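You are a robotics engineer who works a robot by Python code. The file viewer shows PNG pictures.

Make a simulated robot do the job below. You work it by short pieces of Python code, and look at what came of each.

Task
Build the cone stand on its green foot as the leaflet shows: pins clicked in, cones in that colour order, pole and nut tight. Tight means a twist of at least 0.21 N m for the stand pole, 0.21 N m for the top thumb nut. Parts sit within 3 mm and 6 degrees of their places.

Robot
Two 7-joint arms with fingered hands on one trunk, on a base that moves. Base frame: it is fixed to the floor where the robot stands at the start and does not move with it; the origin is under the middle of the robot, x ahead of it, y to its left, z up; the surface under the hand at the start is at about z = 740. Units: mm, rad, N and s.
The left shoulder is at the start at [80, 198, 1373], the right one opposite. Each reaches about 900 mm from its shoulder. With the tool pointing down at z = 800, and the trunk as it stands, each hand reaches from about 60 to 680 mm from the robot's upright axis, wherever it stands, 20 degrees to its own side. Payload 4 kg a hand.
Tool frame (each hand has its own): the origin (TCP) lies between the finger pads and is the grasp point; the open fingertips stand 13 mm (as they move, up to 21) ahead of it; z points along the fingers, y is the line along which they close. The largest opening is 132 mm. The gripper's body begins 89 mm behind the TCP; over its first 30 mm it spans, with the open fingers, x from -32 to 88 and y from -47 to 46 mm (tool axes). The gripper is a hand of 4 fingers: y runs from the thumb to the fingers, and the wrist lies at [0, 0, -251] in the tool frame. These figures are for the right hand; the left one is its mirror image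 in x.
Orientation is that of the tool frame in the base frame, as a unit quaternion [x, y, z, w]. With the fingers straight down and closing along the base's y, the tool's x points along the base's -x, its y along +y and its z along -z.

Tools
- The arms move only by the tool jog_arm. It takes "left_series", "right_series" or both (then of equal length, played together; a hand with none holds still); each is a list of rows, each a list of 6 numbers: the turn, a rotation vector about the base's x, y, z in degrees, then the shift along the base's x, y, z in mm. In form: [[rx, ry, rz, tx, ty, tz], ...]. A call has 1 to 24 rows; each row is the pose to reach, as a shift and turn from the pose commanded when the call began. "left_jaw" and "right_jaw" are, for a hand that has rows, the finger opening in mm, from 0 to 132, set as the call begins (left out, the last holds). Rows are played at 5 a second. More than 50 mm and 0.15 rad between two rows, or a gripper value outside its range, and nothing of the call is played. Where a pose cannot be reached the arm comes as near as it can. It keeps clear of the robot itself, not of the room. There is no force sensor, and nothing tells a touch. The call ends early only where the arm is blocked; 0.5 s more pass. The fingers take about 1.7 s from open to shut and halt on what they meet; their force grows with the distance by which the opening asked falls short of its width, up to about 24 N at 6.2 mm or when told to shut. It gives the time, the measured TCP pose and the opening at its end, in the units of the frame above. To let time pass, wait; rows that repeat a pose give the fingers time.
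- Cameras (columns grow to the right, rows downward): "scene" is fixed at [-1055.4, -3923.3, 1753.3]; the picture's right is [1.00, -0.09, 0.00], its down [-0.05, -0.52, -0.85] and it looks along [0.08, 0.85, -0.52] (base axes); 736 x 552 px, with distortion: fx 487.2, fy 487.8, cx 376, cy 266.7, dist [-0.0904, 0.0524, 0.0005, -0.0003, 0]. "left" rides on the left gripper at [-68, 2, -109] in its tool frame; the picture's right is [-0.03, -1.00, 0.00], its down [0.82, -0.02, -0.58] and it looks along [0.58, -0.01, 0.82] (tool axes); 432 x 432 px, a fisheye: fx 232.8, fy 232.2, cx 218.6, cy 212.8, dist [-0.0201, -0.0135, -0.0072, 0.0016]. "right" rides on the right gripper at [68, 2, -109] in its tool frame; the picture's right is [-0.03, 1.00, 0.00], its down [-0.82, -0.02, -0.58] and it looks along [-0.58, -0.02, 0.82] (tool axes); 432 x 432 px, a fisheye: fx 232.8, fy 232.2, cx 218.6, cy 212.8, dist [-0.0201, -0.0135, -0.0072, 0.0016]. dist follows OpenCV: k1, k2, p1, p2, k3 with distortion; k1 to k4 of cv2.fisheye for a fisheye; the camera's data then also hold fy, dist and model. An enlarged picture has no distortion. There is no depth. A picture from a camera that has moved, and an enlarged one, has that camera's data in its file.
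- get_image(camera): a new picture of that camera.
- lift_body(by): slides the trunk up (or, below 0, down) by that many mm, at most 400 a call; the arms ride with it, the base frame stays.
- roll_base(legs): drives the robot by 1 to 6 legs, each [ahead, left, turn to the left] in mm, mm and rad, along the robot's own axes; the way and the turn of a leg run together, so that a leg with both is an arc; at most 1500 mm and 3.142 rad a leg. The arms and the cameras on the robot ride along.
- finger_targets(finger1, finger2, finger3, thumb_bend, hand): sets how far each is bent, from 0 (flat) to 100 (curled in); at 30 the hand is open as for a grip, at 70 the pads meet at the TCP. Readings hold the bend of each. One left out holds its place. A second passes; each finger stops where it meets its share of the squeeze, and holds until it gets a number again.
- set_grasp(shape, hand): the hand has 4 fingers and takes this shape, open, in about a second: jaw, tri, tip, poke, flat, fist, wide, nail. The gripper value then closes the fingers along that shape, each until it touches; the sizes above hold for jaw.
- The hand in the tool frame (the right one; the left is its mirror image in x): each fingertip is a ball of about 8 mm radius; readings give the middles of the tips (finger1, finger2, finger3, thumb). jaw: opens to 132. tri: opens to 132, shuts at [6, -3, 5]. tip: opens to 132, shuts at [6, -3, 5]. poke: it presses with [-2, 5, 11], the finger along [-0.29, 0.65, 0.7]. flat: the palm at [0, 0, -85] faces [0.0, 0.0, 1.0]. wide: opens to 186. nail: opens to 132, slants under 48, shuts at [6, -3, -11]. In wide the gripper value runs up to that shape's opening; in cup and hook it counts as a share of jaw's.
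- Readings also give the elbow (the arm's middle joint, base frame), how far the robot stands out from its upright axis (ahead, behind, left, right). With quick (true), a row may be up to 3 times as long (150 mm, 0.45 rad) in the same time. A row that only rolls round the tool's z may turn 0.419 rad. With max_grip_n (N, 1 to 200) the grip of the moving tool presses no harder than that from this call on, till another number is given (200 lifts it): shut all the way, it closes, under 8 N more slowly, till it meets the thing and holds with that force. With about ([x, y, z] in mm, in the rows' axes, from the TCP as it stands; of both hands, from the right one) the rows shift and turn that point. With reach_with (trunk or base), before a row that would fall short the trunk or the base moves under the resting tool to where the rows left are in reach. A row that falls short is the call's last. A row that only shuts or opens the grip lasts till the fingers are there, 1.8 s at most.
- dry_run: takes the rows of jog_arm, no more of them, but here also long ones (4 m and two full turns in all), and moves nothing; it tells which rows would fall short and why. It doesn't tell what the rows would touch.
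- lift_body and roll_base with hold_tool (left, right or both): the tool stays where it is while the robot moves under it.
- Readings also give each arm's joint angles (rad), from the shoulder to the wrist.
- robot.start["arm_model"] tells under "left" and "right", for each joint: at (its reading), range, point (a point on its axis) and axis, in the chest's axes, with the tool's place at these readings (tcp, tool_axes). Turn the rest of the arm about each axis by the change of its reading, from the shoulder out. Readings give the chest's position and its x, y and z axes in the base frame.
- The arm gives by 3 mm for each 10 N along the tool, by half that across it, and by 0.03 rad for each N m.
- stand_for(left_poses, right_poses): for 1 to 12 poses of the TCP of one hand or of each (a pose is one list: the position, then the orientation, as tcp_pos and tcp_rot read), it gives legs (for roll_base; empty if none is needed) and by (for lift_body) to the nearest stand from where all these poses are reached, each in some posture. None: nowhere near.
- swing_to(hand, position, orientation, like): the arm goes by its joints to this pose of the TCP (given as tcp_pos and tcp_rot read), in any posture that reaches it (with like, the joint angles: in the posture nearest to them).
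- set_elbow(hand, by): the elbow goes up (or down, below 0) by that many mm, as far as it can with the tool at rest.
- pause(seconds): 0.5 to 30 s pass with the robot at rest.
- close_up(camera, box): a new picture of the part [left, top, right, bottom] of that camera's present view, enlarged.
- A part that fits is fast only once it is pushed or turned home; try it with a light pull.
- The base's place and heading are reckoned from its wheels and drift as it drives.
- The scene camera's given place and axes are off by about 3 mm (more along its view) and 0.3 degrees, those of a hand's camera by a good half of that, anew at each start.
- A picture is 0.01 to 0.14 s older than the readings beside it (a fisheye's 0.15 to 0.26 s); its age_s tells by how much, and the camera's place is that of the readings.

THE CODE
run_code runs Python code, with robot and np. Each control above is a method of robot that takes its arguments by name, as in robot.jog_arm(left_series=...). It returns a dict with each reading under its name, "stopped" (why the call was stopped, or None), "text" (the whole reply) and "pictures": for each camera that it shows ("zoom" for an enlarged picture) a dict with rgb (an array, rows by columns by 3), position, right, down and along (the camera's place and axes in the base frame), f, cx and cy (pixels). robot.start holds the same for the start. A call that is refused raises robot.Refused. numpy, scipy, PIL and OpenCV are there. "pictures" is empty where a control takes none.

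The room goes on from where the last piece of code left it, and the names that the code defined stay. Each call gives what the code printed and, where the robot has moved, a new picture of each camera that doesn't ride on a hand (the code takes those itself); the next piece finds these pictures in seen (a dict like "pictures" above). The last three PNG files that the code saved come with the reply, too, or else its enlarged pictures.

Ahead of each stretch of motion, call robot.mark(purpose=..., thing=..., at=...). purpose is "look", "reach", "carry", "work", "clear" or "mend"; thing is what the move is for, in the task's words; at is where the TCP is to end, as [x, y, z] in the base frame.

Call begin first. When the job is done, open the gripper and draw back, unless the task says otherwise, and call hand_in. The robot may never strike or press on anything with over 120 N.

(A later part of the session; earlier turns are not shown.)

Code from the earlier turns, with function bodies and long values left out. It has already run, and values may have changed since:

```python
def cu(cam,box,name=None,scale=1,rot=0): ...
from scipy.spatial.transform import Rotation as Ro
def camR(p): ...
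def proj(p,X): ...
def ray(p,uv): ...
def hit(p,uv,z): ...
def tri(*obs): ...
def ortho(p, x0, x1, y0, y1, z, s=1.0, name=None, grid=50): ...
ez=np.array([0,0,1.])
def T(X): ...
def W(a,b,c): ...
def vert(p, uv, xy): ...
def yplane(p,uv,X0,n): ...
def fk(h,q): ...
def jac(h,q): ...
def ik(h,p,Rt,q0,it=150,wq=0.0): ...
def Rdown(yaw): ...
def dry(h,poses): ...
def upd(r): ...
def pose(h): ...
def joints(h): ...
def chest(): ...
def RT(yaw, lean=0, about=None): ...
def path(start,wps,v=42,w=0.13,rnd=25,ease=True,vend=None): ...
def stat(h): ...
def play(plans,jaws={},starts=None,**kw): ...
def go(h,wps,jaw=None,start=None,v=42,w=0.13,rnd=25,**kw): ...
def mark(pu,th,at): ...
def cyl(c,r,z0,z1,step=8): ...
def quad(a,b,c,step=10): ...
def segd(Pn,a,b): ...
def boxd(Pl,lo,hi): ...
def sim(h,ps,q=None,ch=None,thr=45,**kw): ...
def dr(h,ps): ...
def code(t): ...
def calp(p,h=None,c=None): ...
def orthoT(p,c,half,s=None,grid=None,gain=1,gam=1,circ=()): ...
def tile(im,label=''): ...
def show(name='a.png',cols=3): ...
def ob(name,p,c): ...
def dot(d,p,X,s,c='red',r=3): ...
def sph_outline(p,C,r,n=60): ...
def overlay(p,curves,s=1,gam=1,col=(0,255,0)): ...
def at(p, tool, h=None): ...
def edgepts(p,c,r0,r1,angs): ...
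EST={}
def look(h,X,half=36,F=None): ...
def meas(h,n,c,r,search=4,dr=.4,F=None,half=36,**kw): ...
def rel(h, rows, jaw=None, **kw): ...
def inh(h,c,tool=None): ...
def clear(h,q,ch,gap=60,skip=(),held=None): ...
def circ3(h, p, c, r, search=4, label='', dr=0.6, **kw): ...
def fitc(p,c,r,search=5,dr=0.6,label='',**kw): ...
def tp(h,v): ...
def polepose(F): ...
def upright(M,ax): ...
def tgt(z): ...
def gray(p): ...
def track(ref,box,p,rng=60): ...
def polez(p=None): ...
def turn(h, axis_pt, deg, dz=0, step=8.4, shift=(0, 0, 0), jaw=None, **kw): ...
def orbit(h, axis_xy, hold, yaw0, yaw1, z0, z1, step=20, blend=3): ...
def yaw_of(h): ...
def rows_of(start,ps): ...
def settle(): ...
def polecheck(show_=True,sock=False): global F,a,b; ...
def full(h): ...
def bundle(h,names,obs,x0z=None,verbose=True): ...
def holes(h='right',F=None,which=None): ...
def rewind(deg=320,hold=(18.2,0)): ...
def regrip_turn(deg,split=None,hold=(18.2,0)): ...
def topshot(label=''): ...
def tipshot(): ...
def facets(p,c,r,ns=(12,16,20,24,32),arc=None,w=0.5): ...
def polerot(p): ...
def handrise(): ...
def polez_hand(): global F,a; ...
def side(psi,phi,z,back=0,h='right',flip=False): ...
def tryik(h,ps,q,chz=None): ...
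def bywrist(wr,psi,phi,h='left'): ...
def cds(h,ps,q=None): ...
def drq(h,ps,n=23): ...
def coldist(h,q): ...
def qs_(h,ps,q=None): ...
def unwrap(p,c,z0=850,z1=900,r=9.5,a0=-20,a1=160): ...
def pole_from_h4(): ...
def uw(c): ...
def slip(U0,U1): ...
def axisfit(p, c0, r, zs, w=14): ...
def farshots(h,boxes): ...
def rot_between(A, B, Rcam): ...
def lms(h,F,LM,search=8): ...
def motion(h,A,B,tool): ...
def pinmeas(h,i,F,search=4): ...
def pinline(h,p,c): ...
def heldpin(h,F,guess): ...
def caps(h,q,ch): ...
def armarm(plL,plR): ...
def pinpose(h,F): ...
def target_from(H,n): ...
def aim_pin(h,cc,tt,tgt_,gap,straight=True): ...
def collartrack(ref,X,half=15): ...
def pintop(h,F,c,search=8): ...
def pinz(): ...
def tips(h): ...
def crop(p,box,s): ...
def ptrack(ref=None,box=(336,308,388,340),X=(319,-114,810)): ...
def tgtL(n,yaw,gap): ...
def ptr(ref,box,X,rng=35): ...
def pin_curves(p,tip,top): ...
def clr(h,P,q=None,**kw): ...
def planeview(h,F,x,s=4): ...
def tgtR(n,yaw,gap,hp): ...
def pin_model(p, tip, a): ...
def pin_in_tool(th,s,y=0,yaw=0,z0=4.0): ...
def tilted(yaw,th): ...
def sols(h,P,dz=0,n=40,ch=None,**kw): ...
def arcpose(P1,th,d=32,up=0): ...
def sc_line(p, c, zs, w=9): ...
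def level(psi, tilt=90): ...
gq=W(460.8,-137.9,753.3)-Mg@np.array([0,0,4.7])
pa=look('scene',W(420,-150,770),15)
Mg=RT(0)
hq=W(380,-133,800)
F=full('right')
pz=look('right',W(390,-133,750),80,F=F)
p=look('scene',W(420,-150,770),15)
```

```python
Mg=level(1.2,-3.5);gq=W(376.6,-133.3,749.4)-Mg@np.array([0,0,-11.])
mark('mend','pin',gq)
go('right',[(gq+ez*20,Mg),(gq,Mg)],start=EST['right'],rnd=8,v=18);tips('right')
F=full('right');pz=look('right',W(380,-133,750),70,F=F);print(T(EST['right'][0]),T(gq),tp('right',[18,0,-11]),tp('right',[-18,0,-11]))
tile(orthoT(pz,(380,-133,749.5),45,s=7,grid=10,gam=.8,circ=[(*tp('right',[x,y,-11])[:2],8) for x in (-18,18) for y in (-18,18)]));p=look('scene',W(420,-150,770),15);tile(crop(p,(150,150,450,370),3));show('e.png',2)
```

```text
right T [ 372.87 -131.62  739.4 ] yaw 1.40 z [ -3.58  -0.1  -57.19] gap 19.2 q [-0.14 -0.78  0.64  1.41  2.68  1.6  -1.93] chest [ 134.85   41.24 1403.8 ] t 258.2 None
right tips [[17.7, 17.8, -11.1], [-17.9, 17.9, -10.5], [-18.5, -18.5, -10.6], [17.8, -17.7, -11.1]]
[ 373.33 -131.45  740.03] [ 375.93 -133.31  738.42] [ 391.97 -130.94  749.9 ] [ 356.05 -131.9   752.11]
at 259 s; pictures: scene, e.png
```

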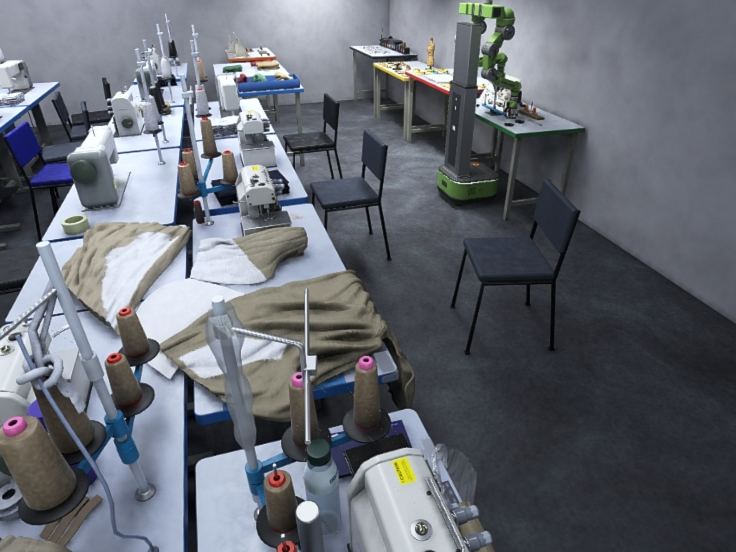

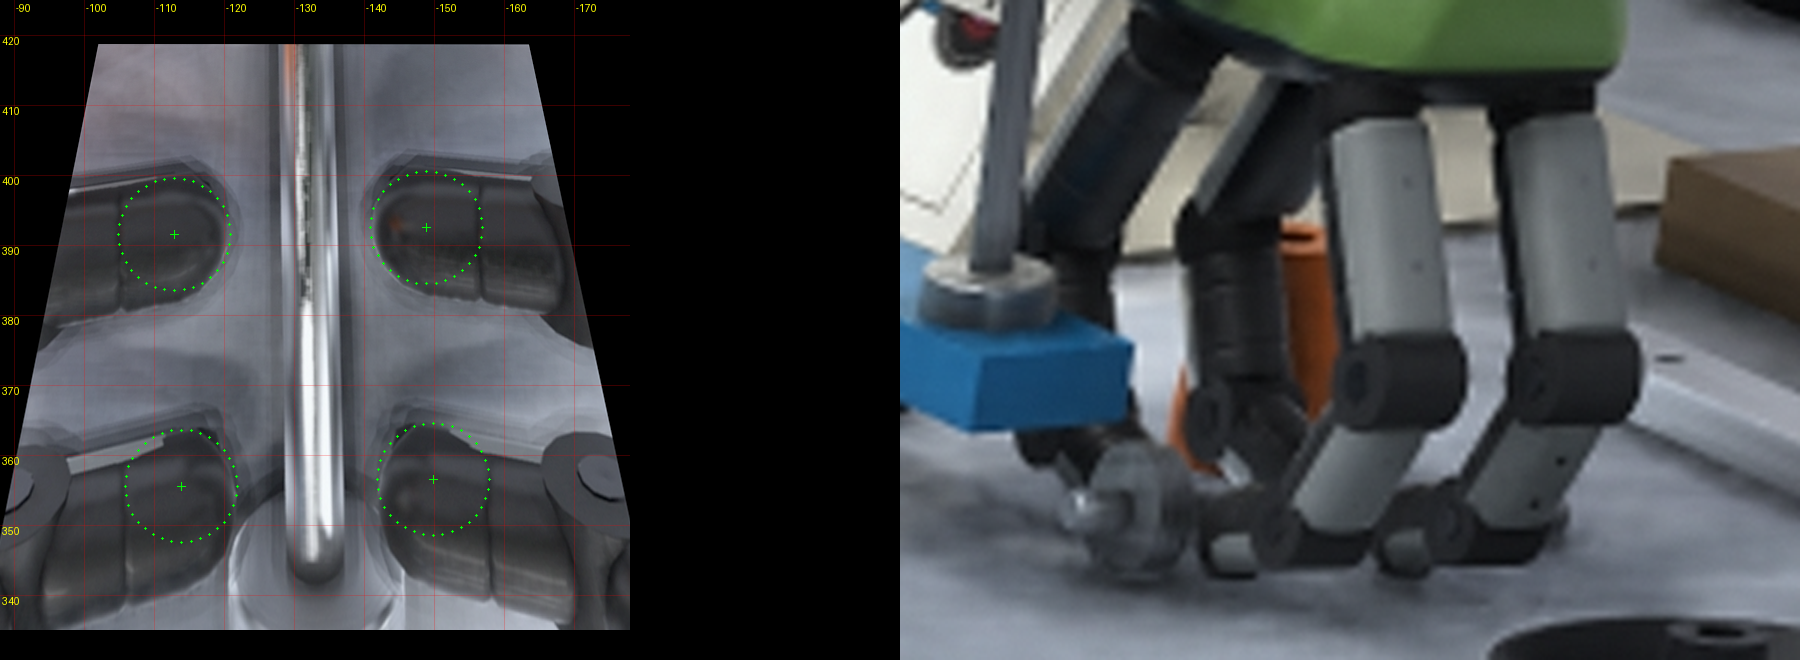

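```python
rel('right',[[1.2,-1.2,-1],[1.2,-1.2,-2.2]]);tips('right')
rel('right',[[0,0,0]],jaw=0,max_grip_n=6);tips('right')
F=full('right');tips('right');pz=look('right',W(380,-133,750),70,F=F);print(T(EST['right'][0]),tp('right',[18,0,-11]),tp('right',[-18,0,-11]))
tile(orthoT(pz,(380,-133,749.5),45,s=7,grid=10,gam=.8));p=look('scene',W(420,-150,770),15);tile(crop(p,(150,150,450,370),3));show('e.png',2)
```

```text
right T [ 375.08 -133.15  738.  ] yaw 1.41 z [ -3.44   0.11 -57.2 ] gap 19.9 q [-0.12 -0.78  0.64  1.41  2.68  1.59 -1.94] chest [ 134.03   41.23 1403.7 ] t 259.4 None
right tips [[17.7, 17.8, -11.1], [-17.9, 17.9, -10.5], [-18.5, -18.5, -10.6], [17.8, -17.7, -11.1]]
right T [ 375.18 -133.17  737.9 ] yaw 1.40 z [ -3.45   0.   -57.2 ] gap 9.4 q [-0.13 -0.78  0.64  1.41  2.68  1.59 -1.94] chest [ 134.2    41.08 1403.7 ] t 260.1 None
right tips [[17.3, 11.7, -10.9], [-18.0, 10.8, -10.8], [-17.5, -11.7, -11.7], [17.9, -12.4, -11.1]]
right tips [[18.0, 10.2, -10.3], [-18.0, 10.4, -11.3], [-18.1, -10.4, -11.1], [18.8, -11.6, -12.9]]
[ 375.19 -134.18  737.96] [ 393.81 -133.71  747.87] [ 357.88 -134.63  750.01]
at 261 s; pictures: scene, e.png
```

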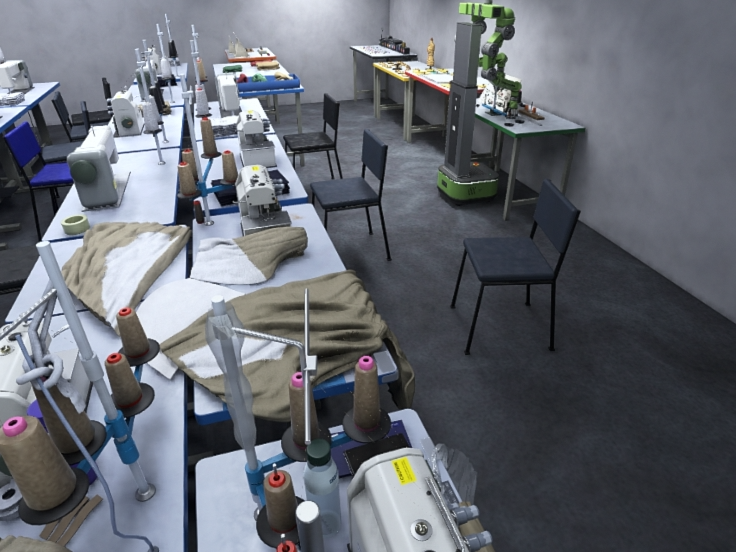

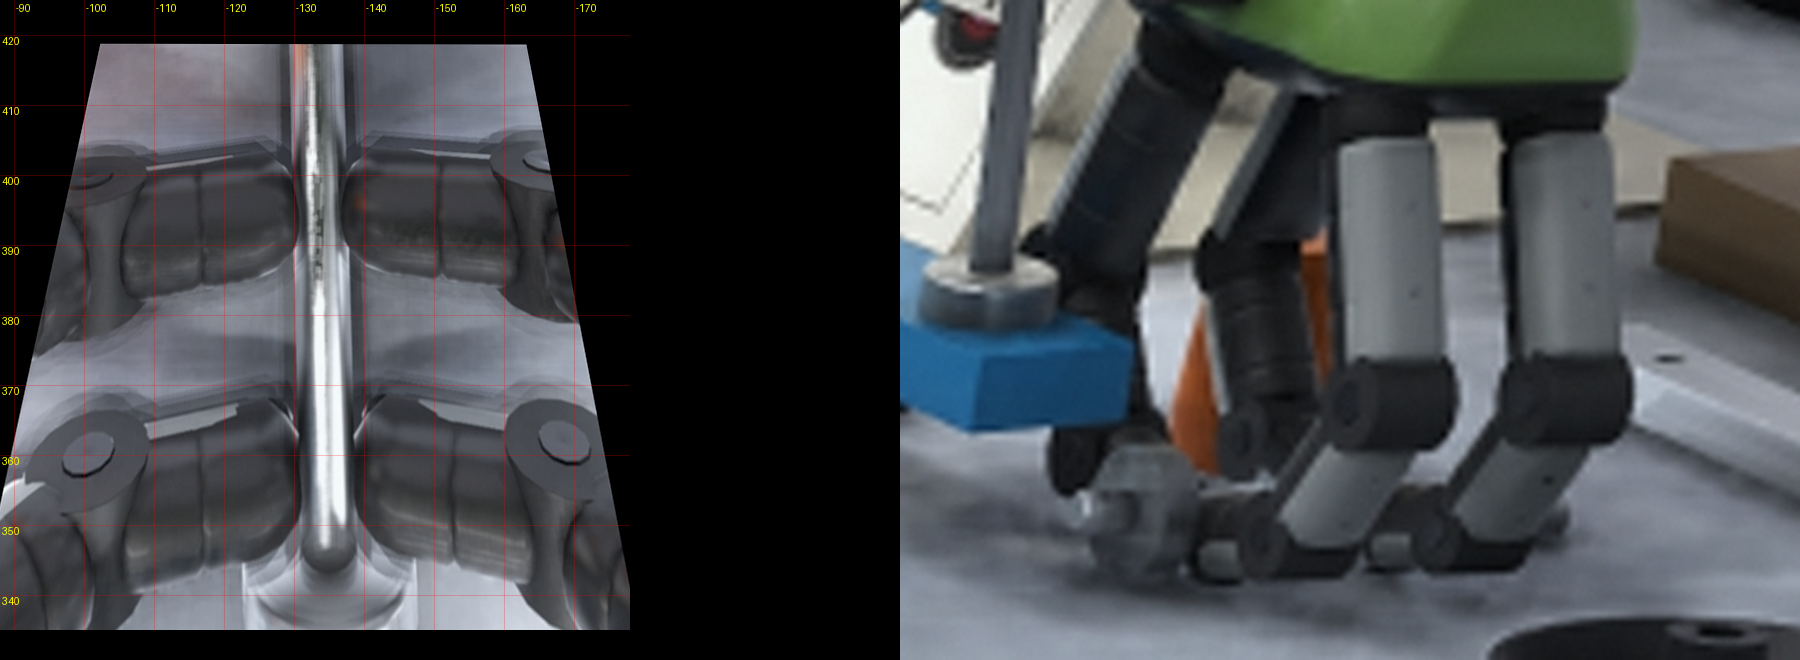

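```python
rel('right',[[0,0,0]],jaw=0,max_grip_n=12);tips('right')
rel('right',[[0,0,5],[1,0,12],[2,0,20]]);tips('right')
F=full('right');tips('right');pz=look('right',W(*tp('right',[0,0,-11])),100,F=F);print(T(EST['right'][0]))
tipT=np.array([-18-9.3-17.8,0,-11.]);aT=np.array([1.,0,0])
def pin_ov(p,s=1): return overlay(p,pin_model(p,EST['right'][0]+EST['right'][1]@tipT,EST['right'][1]@aT),s=s,gam=.7)
tile(pin_ov(pz,2));p=look('scene',W(420,-150,770),15);tile(pin_ov(p,3).crop((450,350,1350,1010)));show('e.png',2)
```

```text
right T [ 374.45 -134.14  736.6 ] yaw 1.52 z [ -3.45  -0.   -57.2 ] gap 5.2 q [-0.13 -0.78  0.64  1.41  2.68  1.59 -1.94] chest [ 134.37   40.94 1403.6 ] t 261.1 None
right tips [[17.7, 9.3, -12.1], [-18.8, 8.8, -12.2], [-18.8, -8.7, -11.8], [18.3, -9.6, -12.0]]
right T [ 376.61 -135.45  754.8 ] yaw 1.40 z [ -3.34  -0.01 -57.2 ] gap 4.4 q [-0.12 -0.81  0.68  1.45  2.65  1.65 -1.97] chest [ 135.75   41.14 1403.8 ] t 262.2 None
right tips [[17.7, 9.3, -12.1], [-17.9, 8.8, -10.3], [-17.8, -9.5, -9.8], [18.3, -9.6, -12.0]]
right tips [[17.7, 9.3, -12.1], [-17.9, 8.8, -10.3], [-17.8, -9.5, -9.8], [18.3, -9.6, -12.0]]
[ 376.79 -135.17  754.69]
at 263 s; pictures: scene, e.png
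```

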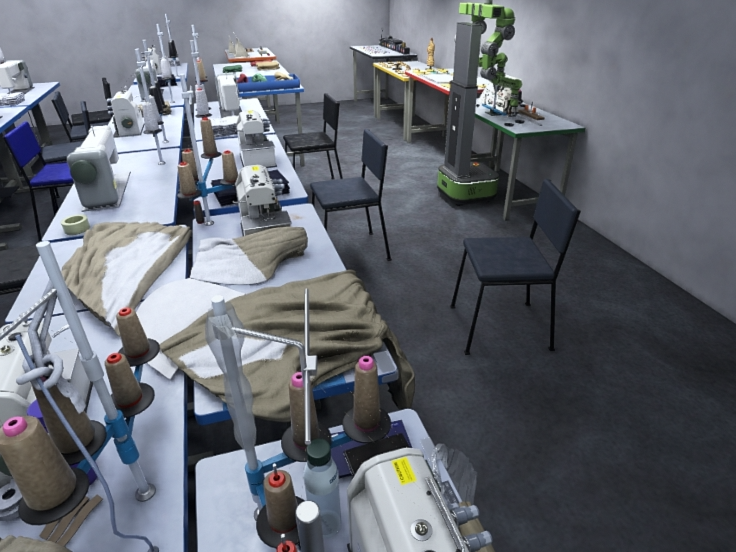

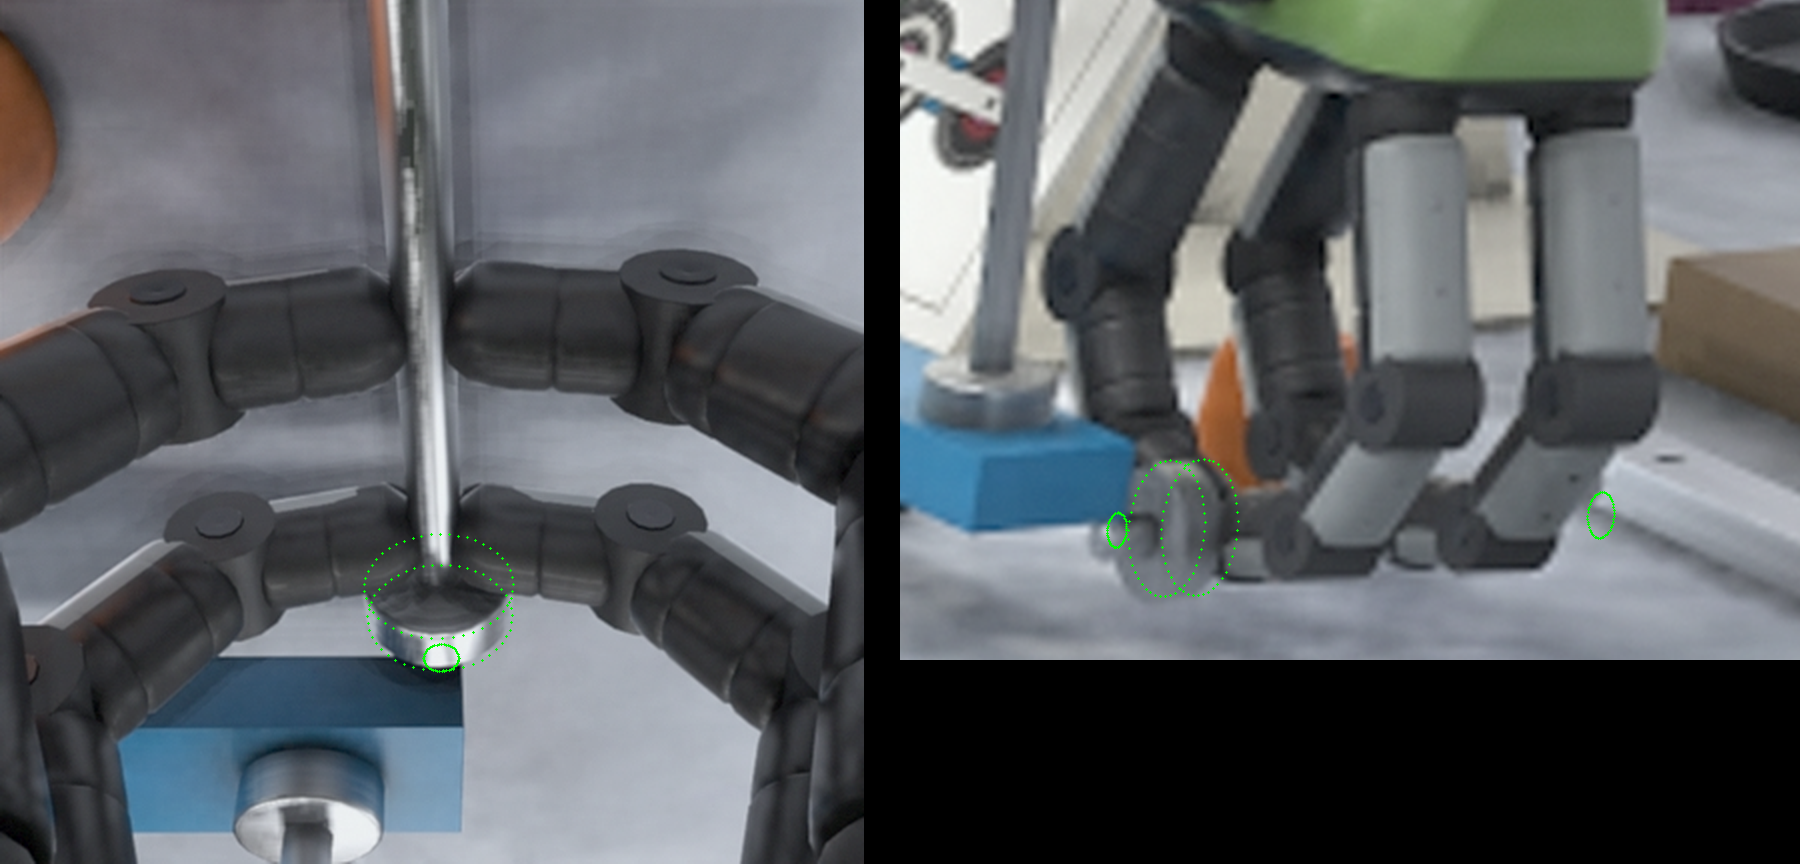

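```python
Pe=(W(319.1,-24,784.3+14)-level(38)@tipT,level(38));print(T(Pe[0]))
s0=EST['right']
first=[(s0[0]+W(8,-1,-1),s0[1]),(s0[0]+W(24,-5,4),s0[1])]
wps=[(W(430,-170,820),level(-8,3)),(W(470,-265,890),level(-32,35)),(W(445,-290,925),level(-30,70)),(W(395,-215,945),level(2,90)),(W(338,-50,940),level(33)),(Pe[0]+W(3,2,45),Pe[1]),Pe]
pl=first+path(first[-1],wps,rnd=25,w=.14,v=44);q=sim('right',pl,gap=4,held=((-46,-12,-23),(62,12,1)))
qq=joints('right');ch=chest()
for P in pl[::2]+[pl[-1]]:
    qq,e,pts=ik('right',ch[1].T@(P[0]-ch[0]),ch[1].T@P[1],qq);print(T(P[0]).round(),qq.round(2),round(e),round(coldist('right',qq)),T(ch[0]+ch[1]@pts[3]).round())
dr('right',pl+[(Pe[0]-ez*26,Pe[1])]);armarm([pose('left')],pl)
```

```text
[327.77 -17.23 843.4 ]
right 26 rows; ik err 64.8 q [ 1.87 -0.8   0.84  0.52  1.86 -2.86  0.01] {'pole': (31, 'elbow', 18), 'bar': (7, 'held', 0), 'or1': (11, 'fing', 0), 'pin1s': (-1, 'wrist', 24)}
[ 385. -136.  754.] [-0.11 -0.79  0.68  1.43  2.65  1.65 -1.98] 0 88 [ 114. -168. 1115.]
[ 409. -149.  776.] [-0.04 -0.79  0.73  1.46  2.62  1.71 -2.03] 0 80 [ 121. -161. 1116.]
[ 436. -185.  830.] [ 0.09 -0.9   0.79  1.64  2.61  1.67 -1.96] 0 61 [ 101. -146. 1128.]
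[ 452. -222.  859.] [ 0.17 -0.97  0.73  1.79  2.63  1.42 -1.76] 0 48 [  72. -132. 1138.]
[ 466. -258.  886.] [ 0.23 -1.01  0.64  1.89  2.62  1.14 -1.52] 0 35 [  51. -119. 1144.]
[ 460. -275.  904.] [ 0.24 -1.06  0.48  1.96  2.56  0.7  -1.2 ] 0 23 [  13. -107. 1161.]
[ 449. -285.  919.] [ 0.39 -0.98  0.18  2.02  2.22  0.18 -0.69] 0 0 [  -2.  -68. 1166.]
[ 431. -269.  930.] [ 1.87 -1.08  0.41  1.74  1.88 -1.66  0.05] 3 163 [ 280.   57. 1171.]
[ 410. -238.  939.] [ 1.87 -0.92  0.37  1.64  2.08 -2.06  0.22] 36 156 [ 270.   25. 1140.]
[ 387. -192.  944.] [ 1.87 -0.76  0.3   1.56  2.41 -2.61  0.55] 53 152 [ 261.   -4. 1117.]
[ 359. -111.  942.] [ 1.87 -1.15  1.43  0.42  2.23 -2.86  0.27] 64 158 [ 236.  -87. 1184.]
[336. -39. 920.] [ 1.87 -1.15  1.48  0.24  1.93 -2.86  0.05] 62 155 [ 234.  -94. 1188.]
[329. -17. 856.] [ 1.87 -0.88  0.98  0.47  1.86 -2.86  0.02] 62 153 [ 237.  -83. 1133.]
[328. -17. 843.] [ 1.87 -0.8   0.84  0.52  1.86 -2.86  0.01] 63 153 [ 237.  -83. 1121.]
right hand would fall short: row 4, 5, 6, 7, 8, 9, 10, 11, 12, 13, 14, 15 (row 4: the arm would meet the robot's body; short by 43.0 mm and 0.227 rad; another posture of the arm reaches the last pose; with reach_with the robot looks for a place from which the rows are in reach)
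arm-arm (36, 14)
at 263 s; pictures: scene
```

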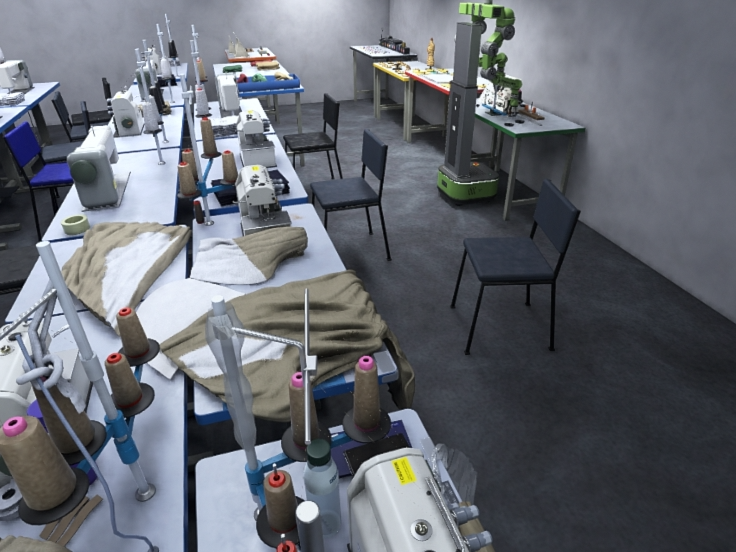

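```python
def bw(wr,M): return W(*wr)+251*M[:,2],M
def trace(h,pl,step=2,q=None):
    qq=joints(h) if q is None else q;ch=chest()
    for i,P in enumerate(pl):
        qq,e,pts=ik(h,ch[1].T@(P[0]-ch[0]),ch[1].T@P[1],qq)
        if i%step==0 or i==len(pl)-1: print(i,T(P[0]).round(),qq.round(2),round(e),round(coldist(h,qq)),T(ch[0]+ch[1]@pts[3]).round())
    return qq
first=[(s0[0]+W(8,0,-1),s0[1]),(s0[0]+W(24,0,4),s0[1])]
wps=[bw((425,-118,1075),level(-8,5)),bw((385,-105,1100),level(-35,35)),bw((310,-122,1040),level(-35,68)),bw((215,-152,985),level(-3,88)),bw((140,-170,950),level(34)),(Pe[0]+W(2,1,45),Pe[1]),Pe]
pl=first+path(first[-1],wps,rnd=25,w=.14,v=44);q=sim('right',pl+[(Pe[0]-ez*26,Pe[1])],gap=4,held=((-46,-12,-23),(62,12,1)))
trace('right',pl);dr('right',pl+[(Pe[0]-ez*26,Pe[1])]);armarm([pose('left')],pl)
```

```text
right 28 rows; ik err 0.3 q [-0.18 -0.56 -0.16  1.13 -0.93  1.44  1.36] {'pole': (28, 'fing', 25), 'bar': (0, 'held', 27), 'or1': (10, 'fing', 0), 'pin1s': (16, 'fing', 24)}
0 [ 385. -135.  754.] [-0.12 -0.79  0.68  1.43  2.65  1.65 -1.98] 0 89 [ 114. -169. 1115.]
2 [ 413. -132.  776.] [-0.12 -0.77  0.72  1.45  2.62  1.71 -1.95] 0 90 [ 125. -168. 1114.]
4 [ 452. -129.  832.] [-0.18 -0.84  0.78  1.61  2.55  1.71 -1.71] 0 97 [ 118. -175. 1122.]
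6 [ 475. -154.  860.] [-0.22 -0.89  0.75  1.73  2.45  1.57 -1.42] 0 101 [  99. -183. 1127.]
8 [ 496. -180.  886.] [-0.28 -0.9   0.7   1.79  2.28  1.47 -1.1 ] 0 109 [  91. -192. 1128.]
10 [ 502. -210.  912.] [-0.34 -0.94  0.62  1.86  2.06  1.31 -0.79] 0 119 [  68. -209. 1134.]
12 [ 501. -242.  936.] [-0.37 -0.96  0.49  1.88  1.75  1.15 -0.45] 0 124 [  45. -224. 1142.]
14 [ 492. -233.  953.] [-0.47 -0.99  0.36  1.89  1.44  1.04 -0.1 ] 0 128 [  28. -251. 1154.]
16 [ 478. -196.  966.] [-0.73 -1.01  0.25  1.88  1.14  1.13  0.15] 0 153 [  42. -311. 1168.]
18 [ 455. -154.  973.] [ 0.24 -1.    0.12  1.88 -0.62  0.67  1.77] 0 18 [ -26.  -97. 1178.]
20 [408. -98. 963.] [-0.16 -1.02  0.04  1.85 -0.38  0.8   1.5 ] 0 96 [ -43. -198. 1191.]
22 [359. -43. 949.] [-0.19 -1.    0.01  1.78 -0.73  0.98  1.63] 0 99 [ -44. -206. 1192.]
24 [332. -18. 886.] [-0.17 -0.82 -0.07  1.51 -0.9   1.21  1.55] 0 96 [ -12. -197. 1156.]
26 [328. -17. 843.] [-0.18 -0.67 -0.12  1.29 -0.91  1.34  1.44] 0 98 [  18. -193. 1129.]
right hand would fall short: row 10, 11, 12, 13, 14, 15 (row 10: the arm can't take that pose from this posture; short by 18.0 mm and 0.105 rad; another posture of the arm reaches the last pose; with reach_with the robot looks for a place from which the rows are in reach)
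arm-arm (117, 23)
at 263 s; pictures: scene
```

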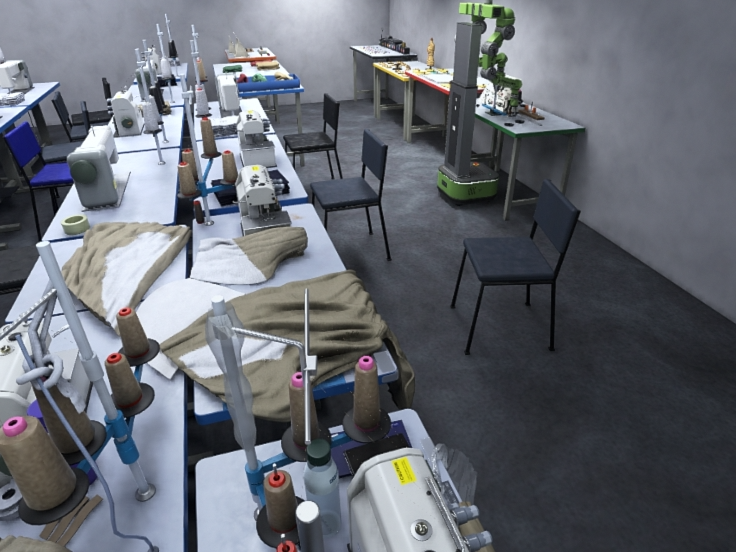

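```python
def fkw(h,q,ch=None):
    ch=ch or chest();p,M,_,_=fk(h,np.array(q,float));return ch[0]+ch[1]@p,ch[1]@M
def ikw(h,P,q,ch=None):
    ch=ch or chest();return ik(h,ch[1].T@(P[0]-ch[0]),ch[1].T@P[1],np.array(q,float))[0]
Pa=bw((425,-116,1085),level(-5,3));qa=ikw('right',Pa,[-0.18,-0.84,0.78,1.61,2.55,1.71,-1.71])
Pb=(Pe[0]+ez*100,Pe[1]);qb=ikw('right',Pb,[-0.19,-1.,0.01,1.78,-0.73,0.98,1.63]);print(qa,qb,T(Pa[0]),T(Pb[0]))
jp=[fkw('right',qa+(qb-qa)*f) for f in np.linspace(0,1,21)]
for f,P in zip(np.linspace(0,1,21)[::2],jp[::2]): print(T(P[0]).round(),T(P[1][:,2]).round(2),T(P[1][:,0]).round(2))
worst={}
for f in np.linspace(0,1,41):
    for n,(d,k) in clear('right',qa+(qb-qa)*f,chest(),gap=4,held=((-46,-12,-23),(62,12,1))).items():
        if n not in worst or d<worst[n][0]: worst[n]=(round(d),k,round(f,2))
print({k:v for k,v in worst.items() if v[0]<90})
print(T(fkw('right',joints('right'))[0])-T(pose('right')[0]))
```

```text
[-0.19 -0.84  0.83  1.57  2.55  1.83 -1.87] [-0.18 -1.   -0.01  1.75 -0.91  1.09  1.67] [ 438.09 -117.14  834.34] [327.77 -17.23 943.4 ]
[ 438. -117.  834.] [ 0.05 -0.   -1.  ] [ 0.99 -0.09  0.05]
[ 428. -214.  828.] [ 0.1  -0.37 -0.92] [ 0.92 -0.32  0.23]
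[ 421. -294.  854.] [ 0.17 -0.67 -0.72] [ 0.78 -0.36  0.52]
[ 421. -345.  904.] [ 0.28 -0.85 -0.44] [ 0.58 -0.22  0.79]
[ 429. -362.  963.] [ 0.42 -0.9  -0.13] [0.33 0.02 0.94]
[ 440. -343. 1017.] [ 0.59 -0.8   0.14] [0.06 0.22 0.97]
[ 449. -293. 1052.] [ 0.74 -0.58  0.34] [-0.18  0.31  0.93]
[ 448. -222. 1061.] [ 0.87 -0.27  0.41] [-0.35  0.26  0.9 ]
[ 430. -144. 1043.] [0.93 0.06 0.37] [-0.38  0.13  0.92]
[ 390.  -72. 1001.] [0.9  0.37 0.22] [-0.25  0.02  0.97]
[328. -17. 943.] [ 0.79  0.62 -0.  ] [0. 0. 1.]
{'pole': (29, 'fing', np.float64(1.0)), 'bar': (66, 'held', np.float64(0.05)), 'or1': (45, 'fing', np.float64(0.0)), 'pin1s': (40, 'body', np.float64(1.0))}
[ 1.43 -0.25  1.44]
at 263 s; pictures: none, as the robot has not moved
```

```python
from scipy.interpolate import CubicSpline
def jrows(h,Q,v=44,w=.14,dq=.3):
    Q=np.array(Q,float);d=np.r_[0,np.cumsum(np.linalg.norm(np.diff(Q,axis=0),axis=1)**.5)];cs=CubicSpline(d,Q,bc_type='natural')
    qs=cs(np.linspace(0,d[-1],300));Ps=[fkw(h,q) for q in qs]
    L=np.r_[0,np.cumsum([max(np.linalg.norm(Ps[i+1][0]-Ps[i][0])/v,Ro.from_matrix(Ps[i+1][1]@Ps[i][1].T).magnitude()/w,np.abs(qs[i+1]-qs[i]).max()/dq) for i in range(299)])]
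    n=int(np.ceil(L[-1]));ix=np.searchsorted(L,np.linspace(0,L[-1],n+1)[1:]-1e-9);return [Ps[i] for i in ix],qs[ix]
jp,jq=jrows('right',[qa,[-0.19,-0.97,0.6,1.83,2.3,1.1,-1.45],[-0.186,-1.03,0.28,1.88,1.0,0.65,-0.1],[-0.183,-1.02,0.08,1.82,-0.3,0.8,1.15],qb])
first=[(s0[0]+W(8,0,-1),s0[1]),(s0[0]+W(24,2,4),s0[1]),(s0[0]+W(42,8,24),level(0,-1)),(s0[0]+W(54,14,52),level(-3,1)),Pa]
pl=first+jp+[(Pe[0]+ez*z,Pe[1]) for z in (66,34,12,0)]
q=sim('right',pl+[(Pe[0]-ez*26,Pe[1])],gap=4,held=((-46,-12,-23),(62,12,1)));trace('right',pl)
t=robot.dry_run(right_series=rows_of(s0,pl[1:25]))['text'];print(t.split('\n')[0],len(pl))
dr('right',pl+[(Pe[0]-ez*26,Pe[1])]);
```

```text
right 29 rows; ik err 0.3 q [-0.18 -0.52 -0.24  1.17 -0.93  1.44  1.36] {'pole': (28, 'fing', 24), 'bar': (0, 'held', 28), 'or1': (10, 'fing', 0), 'pin1s': (18, 'fing', 25)}
0 [ 385. -135.  754.] [-0.12 -0.79  0.68  1.43  2.65  1.65 -1.98] 0 89 [ 114. -169. 1115.]
2 [ 419. -127.  779.] [-0.14 -0.76  0.73  1.45  2.62  1.72 -1.96] 0 92 [ 130. -169. 1113.]
4 [ 438. -117.  834.] [-0.19 -0.84  0.82  1.58  2.55  1.83 -1.87] 0 98 [ 126. -174. 1123.]
6 [ 465. -157.  842.] [-0.19 -0.9   0.74  1.69  2.5   1.52 -1.74] 0 98 [  95. -180. 1128.]
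8 [ 487. -194.  867.] [-0.19 -0.96  0.65  1.79  2.39  1.21 -1.56] 0 99 [  65. -186. 1136.]
10 [ 495. -229.  900.] [-0.19 -0.99  0.55  1.86  2.15  0.97 -1.27] 0 100 [  37. -191. 1145.]
12 [ 492. -252.  936.] [-0.19 -0.99  0.38  1.92  1.72  0.77 -0.82] 0 99 [  10. -196. 1154.]
14 [ 480. -239.  961.] [-0.19 -0.96  0.17  1.96  1.16  0.66 -0.26] 0 99 [ -12. -200. 1163.]
16 [ 463. -198.  970.] [-0.31 -0.94  0.04  1.96  0.71  0.72  0.17] 0 112 [ -20. -231. 1173.]
18 [ 437. -141.  970.] [-0.19 -0.94 -0.04  1.93  0.01  0.71  0.87] 0 99 [ -36. -206. 1182.]
20 [401. -86. 961.] [-0.18 -0.94 -0.08  1.89 -0.43  0.84  1.27] 0 98 [ -42. -205. 1187.]
22 [353. -38. 950.] [-0.18 -0.95 -0.11  1.83 -0.77  1.01  1.56] 0 98 [ -45. -205. 1191.]
24 [328. -17. 909.] [-0.18 -0.85 -0.15  1.67 -0.91  1.16  1.61] 0 96 [ -29. -201. 1171.]
26 [328. -17. 855.] [-0.18 -0.67 -0.2   1.4  -0.91  1.3   1.47] 0 98 [   8. -194. 1137.]
27 [328. -17. 843.] [-0.18 -0.63 -0.21  1.33 -0.91  1.34  1.44] 0 98 [  18. -193. 1129.]
right hand would fall short: row 16, 17, 18 (row 16: the arm can't take that pose from this posture; short by 4.0 mm and 0.017 rad; another posture of the arm reaches the last pose; with reach_with the robot looks for a place from which the rows are in reach) 28
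right hand would fall short: row 10, 11 (row 10: the arm can't take that pose from this posture; short by 65.0 mm and 0.297 rad; another posture of the arm reaches the last pose; with reach_with the robot looks for a place from which the rows are in reach)
at 263 s; pictures: scene
```

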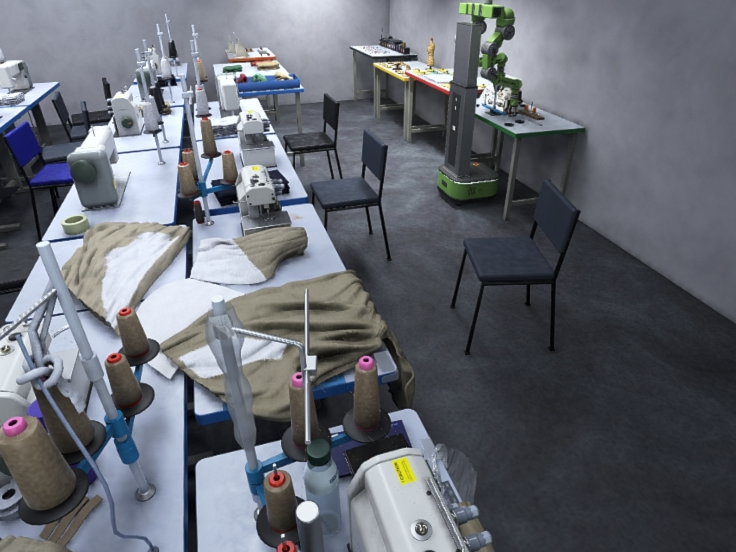

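```python
def jcheck(h,qa,qb,thr=90,n=5,**kw):
    worst={};cd=1e9
    for f in np.linspace(0,1,41):
        q=qa+(qb-qa)*f;cd=min(cd,coldist(h,q))
        for n_,(d,k) in clear(h,q,chest(),**kw).items():
            if n_ not in worst or d<worst[n_][0]: worst[n_]=(round(d),k,round(float(f),2))
    print('joint line',[T(fkw(h,qa+(qb-qa)*f)[0]).round().tolist() for f in np.linspace(0,1,n)],'col',round(cd),{k:v for k,v in worst.items() if v[0]<thr})
mark('carry','pin',Pe[0])
play({'right':pl[:13]},starts={'right':s0});tips('right')
qn=joints('right');qb=ikw('right',Pb,[-0.18,-0.95,-0.11,1.8,-0.9,1.09,1.67])
jcheck('right',qn,qb,gap=4,held=((-46,-12,-23),(62,12,1)))
F=full('right');pz=look('right',W(*tp('right',[0,0,-11])),100,F=F);tile(pin_ov(pz,1.5));tile(look('scene',W(420,-200,950),50));show('e.png',2)
```

```text
right T [ 491.06 -250.18  938.6 ] yaw 24.95 z [ 45.69 -25.13 -23.75] gap 4.5 q [-0.2  -1.    0.39  1.93  1.73  0.79 -0.84] chest [ 135.24   41.15 1403.9 ] t 265.8 None
right tips [[17.7, 9.3, -12.1], [-17.9, 8.8, -10.3], [-19.3, -9.0, -10.4], [18.3, -9.6, -12.0]]
joint line [[492.0, -251.0, 939.0], [474.0, -272.0, 981.0], [458.0, -222.0, 1015.0], [419.0, -122.0, 1005.0], [328.0, -17.0, 943.0]] col 98 {'pole': (28, 'fing', 1.0), 'pin1s': (40, 'body', 1.0)}
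at 266 s; pictures: scene, e.png
```

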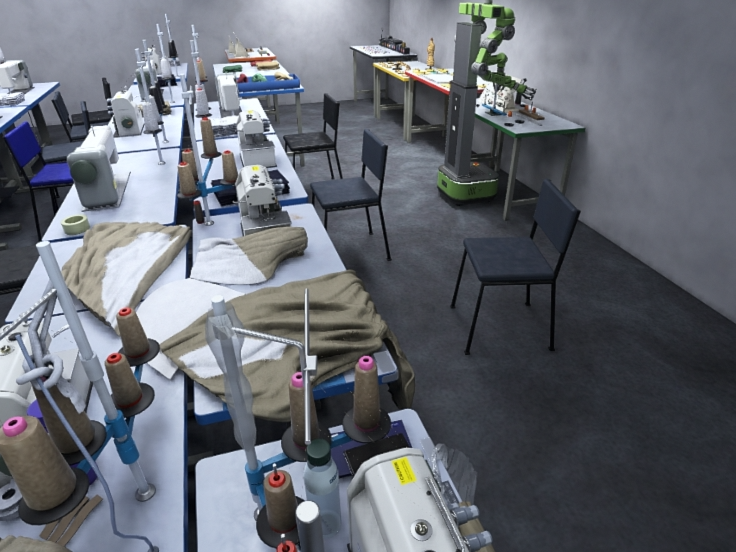

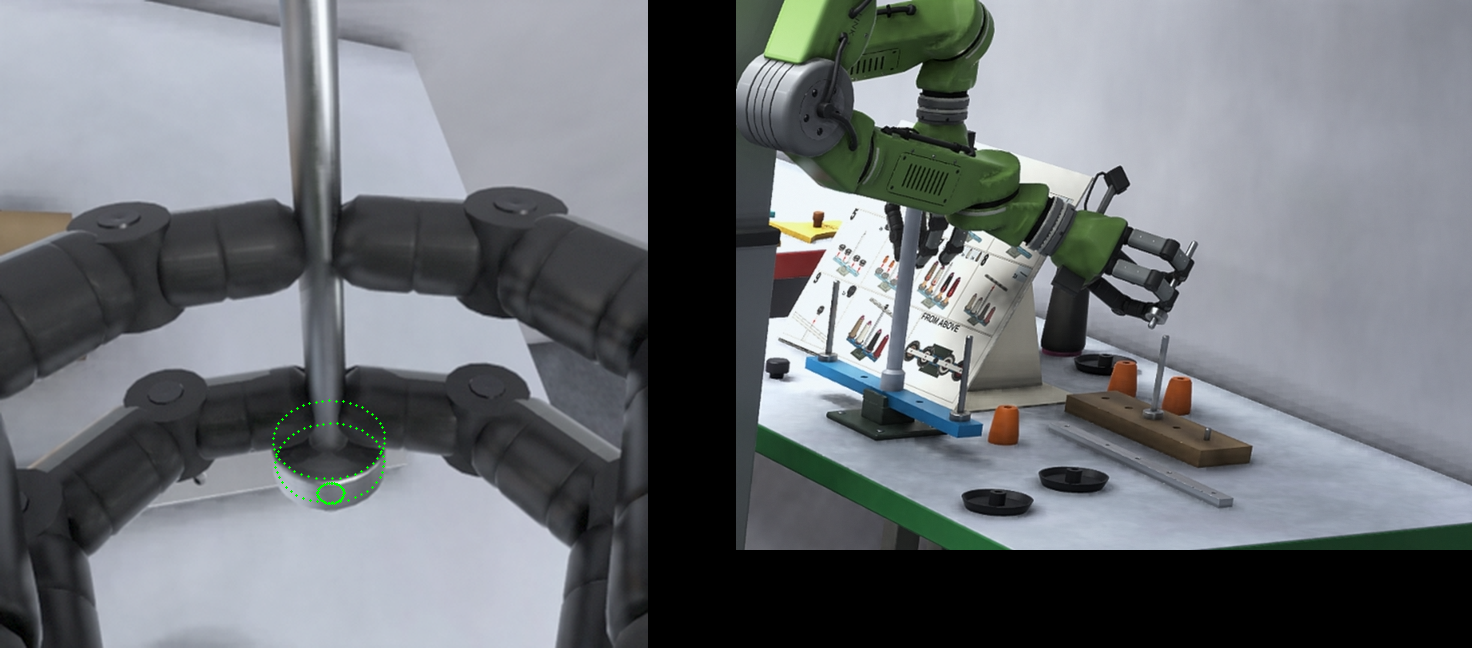

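```python
def swing(h,P,like):
    r=upd(robot.swing_to(hand=h,position=[float(x) for x in P[0]],orientation=[float(x) for x in Ro.from_matrix(P[1]).as_quat()],like=[float(x) for x in like]))
    t=r['text'].split('time:')[0]
    if t.strip(): print('!!',t)
    stat(h);return r
qm=qn+(qb-qn)*0.92;Pm=fkw('right',qm);print(T(Pm[0]))
swing('right',Pm,qm);tips('right')
pl=path(pose('right'),[(Pe[0]+W(4,-4,70),Pe[1]),Pe],rnd=20,v=32)
sim('right',pl,gap=4,held=((-46,-12,-23),(62,12,1)));t=dr('right',pl+[(Pe[0]-ez*26,Pe[1])])
if t.startswith('every'):
    play({'right':pl});tips('right')
F=full('right');pz=look('right',W(*tp('right',[-35,0,-11])),70,F=F);tile(pin_ov(pz,1.7));SP=look('scene',W(319,-24,810),15);tile(pin_ov(SP,3).crop((750,450,1500,1100)));show('e.png',2)
```

```text
[362.46 -48.92 967.4 ]
right T [362.94 -49.66 967.5 ] yaw 156.55 z [50.08 27.5   4.31] gap 4.4 q [-0.2  -1.    0.    1.78 -0.67  1.06  1.46] chest [ 132.67   42.05 1401.9 ] t 270.3 None
right tips [[17.8, 7.9, -11.8], [-17.7, 9.3, -12.3], [-19.3, -9.0, -10.4], [18.3, -9.6, -12.0]]
right 6 rows; ik err 0.3 q [-0.19 -0.68 -0.12  1.3  -0.9   1.32  1.44] {'pole': (28, 'fing', 5), 'bar': (13, 'held', 5), 'pin1s': (14, 'fing', 2)}
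every row is in reach
right T [325.79 -17.39 845.1 ] yaw -122.30 z [45.   35.47  0.43] gap 4.4 q [-0.18 -0.68 -0.11  1.29 -0.91  1.35  1.44] chest [ 132.99   42.08 1402.  ] t 271.9 None
right tips [[17.8, 7.9, -11.8], [-17.7, 9.3, -12.3], [-19.3, -9.0, -10.4], [18.3, -9.6, -12.0]]
at 272 s; pictures: scene, e.png
```

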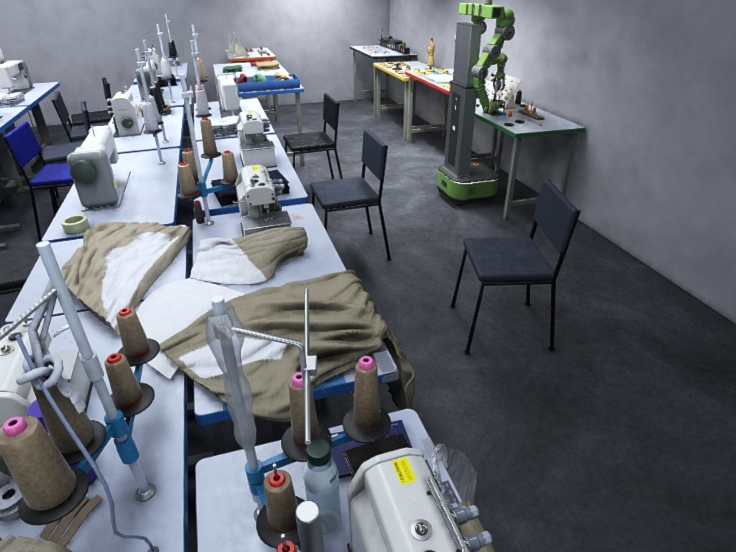

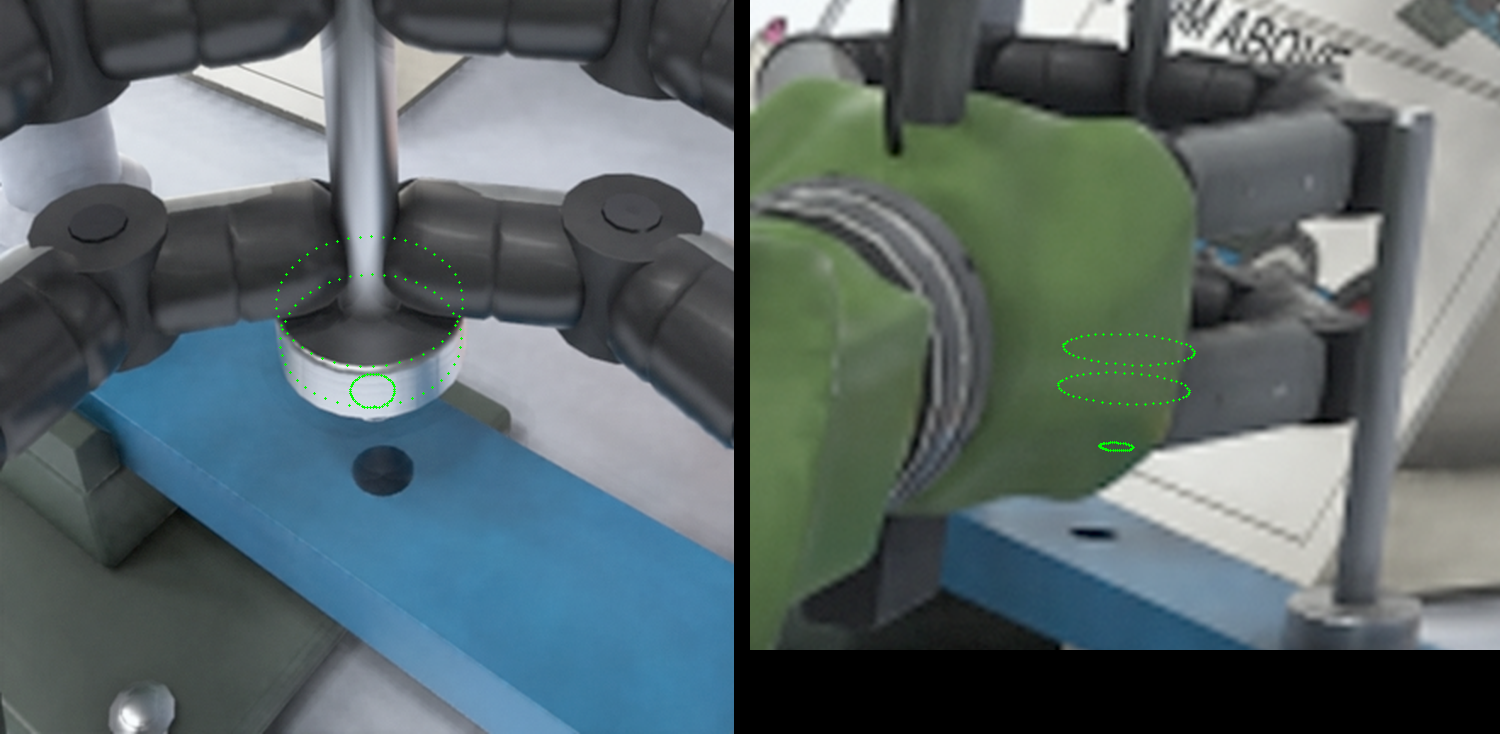

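```python
FL=full('left');pzl=look('left',W(319,-24,800),22,F=FL);tile(pin_ov(pzl,1.7))
pz=look('right',W(*tp('right',[5,0,-11])),130,F=F);tile(pin_ov(pz,1.7));show('e.png',2)
```

```text
at 272 s; pictures: e.png
```

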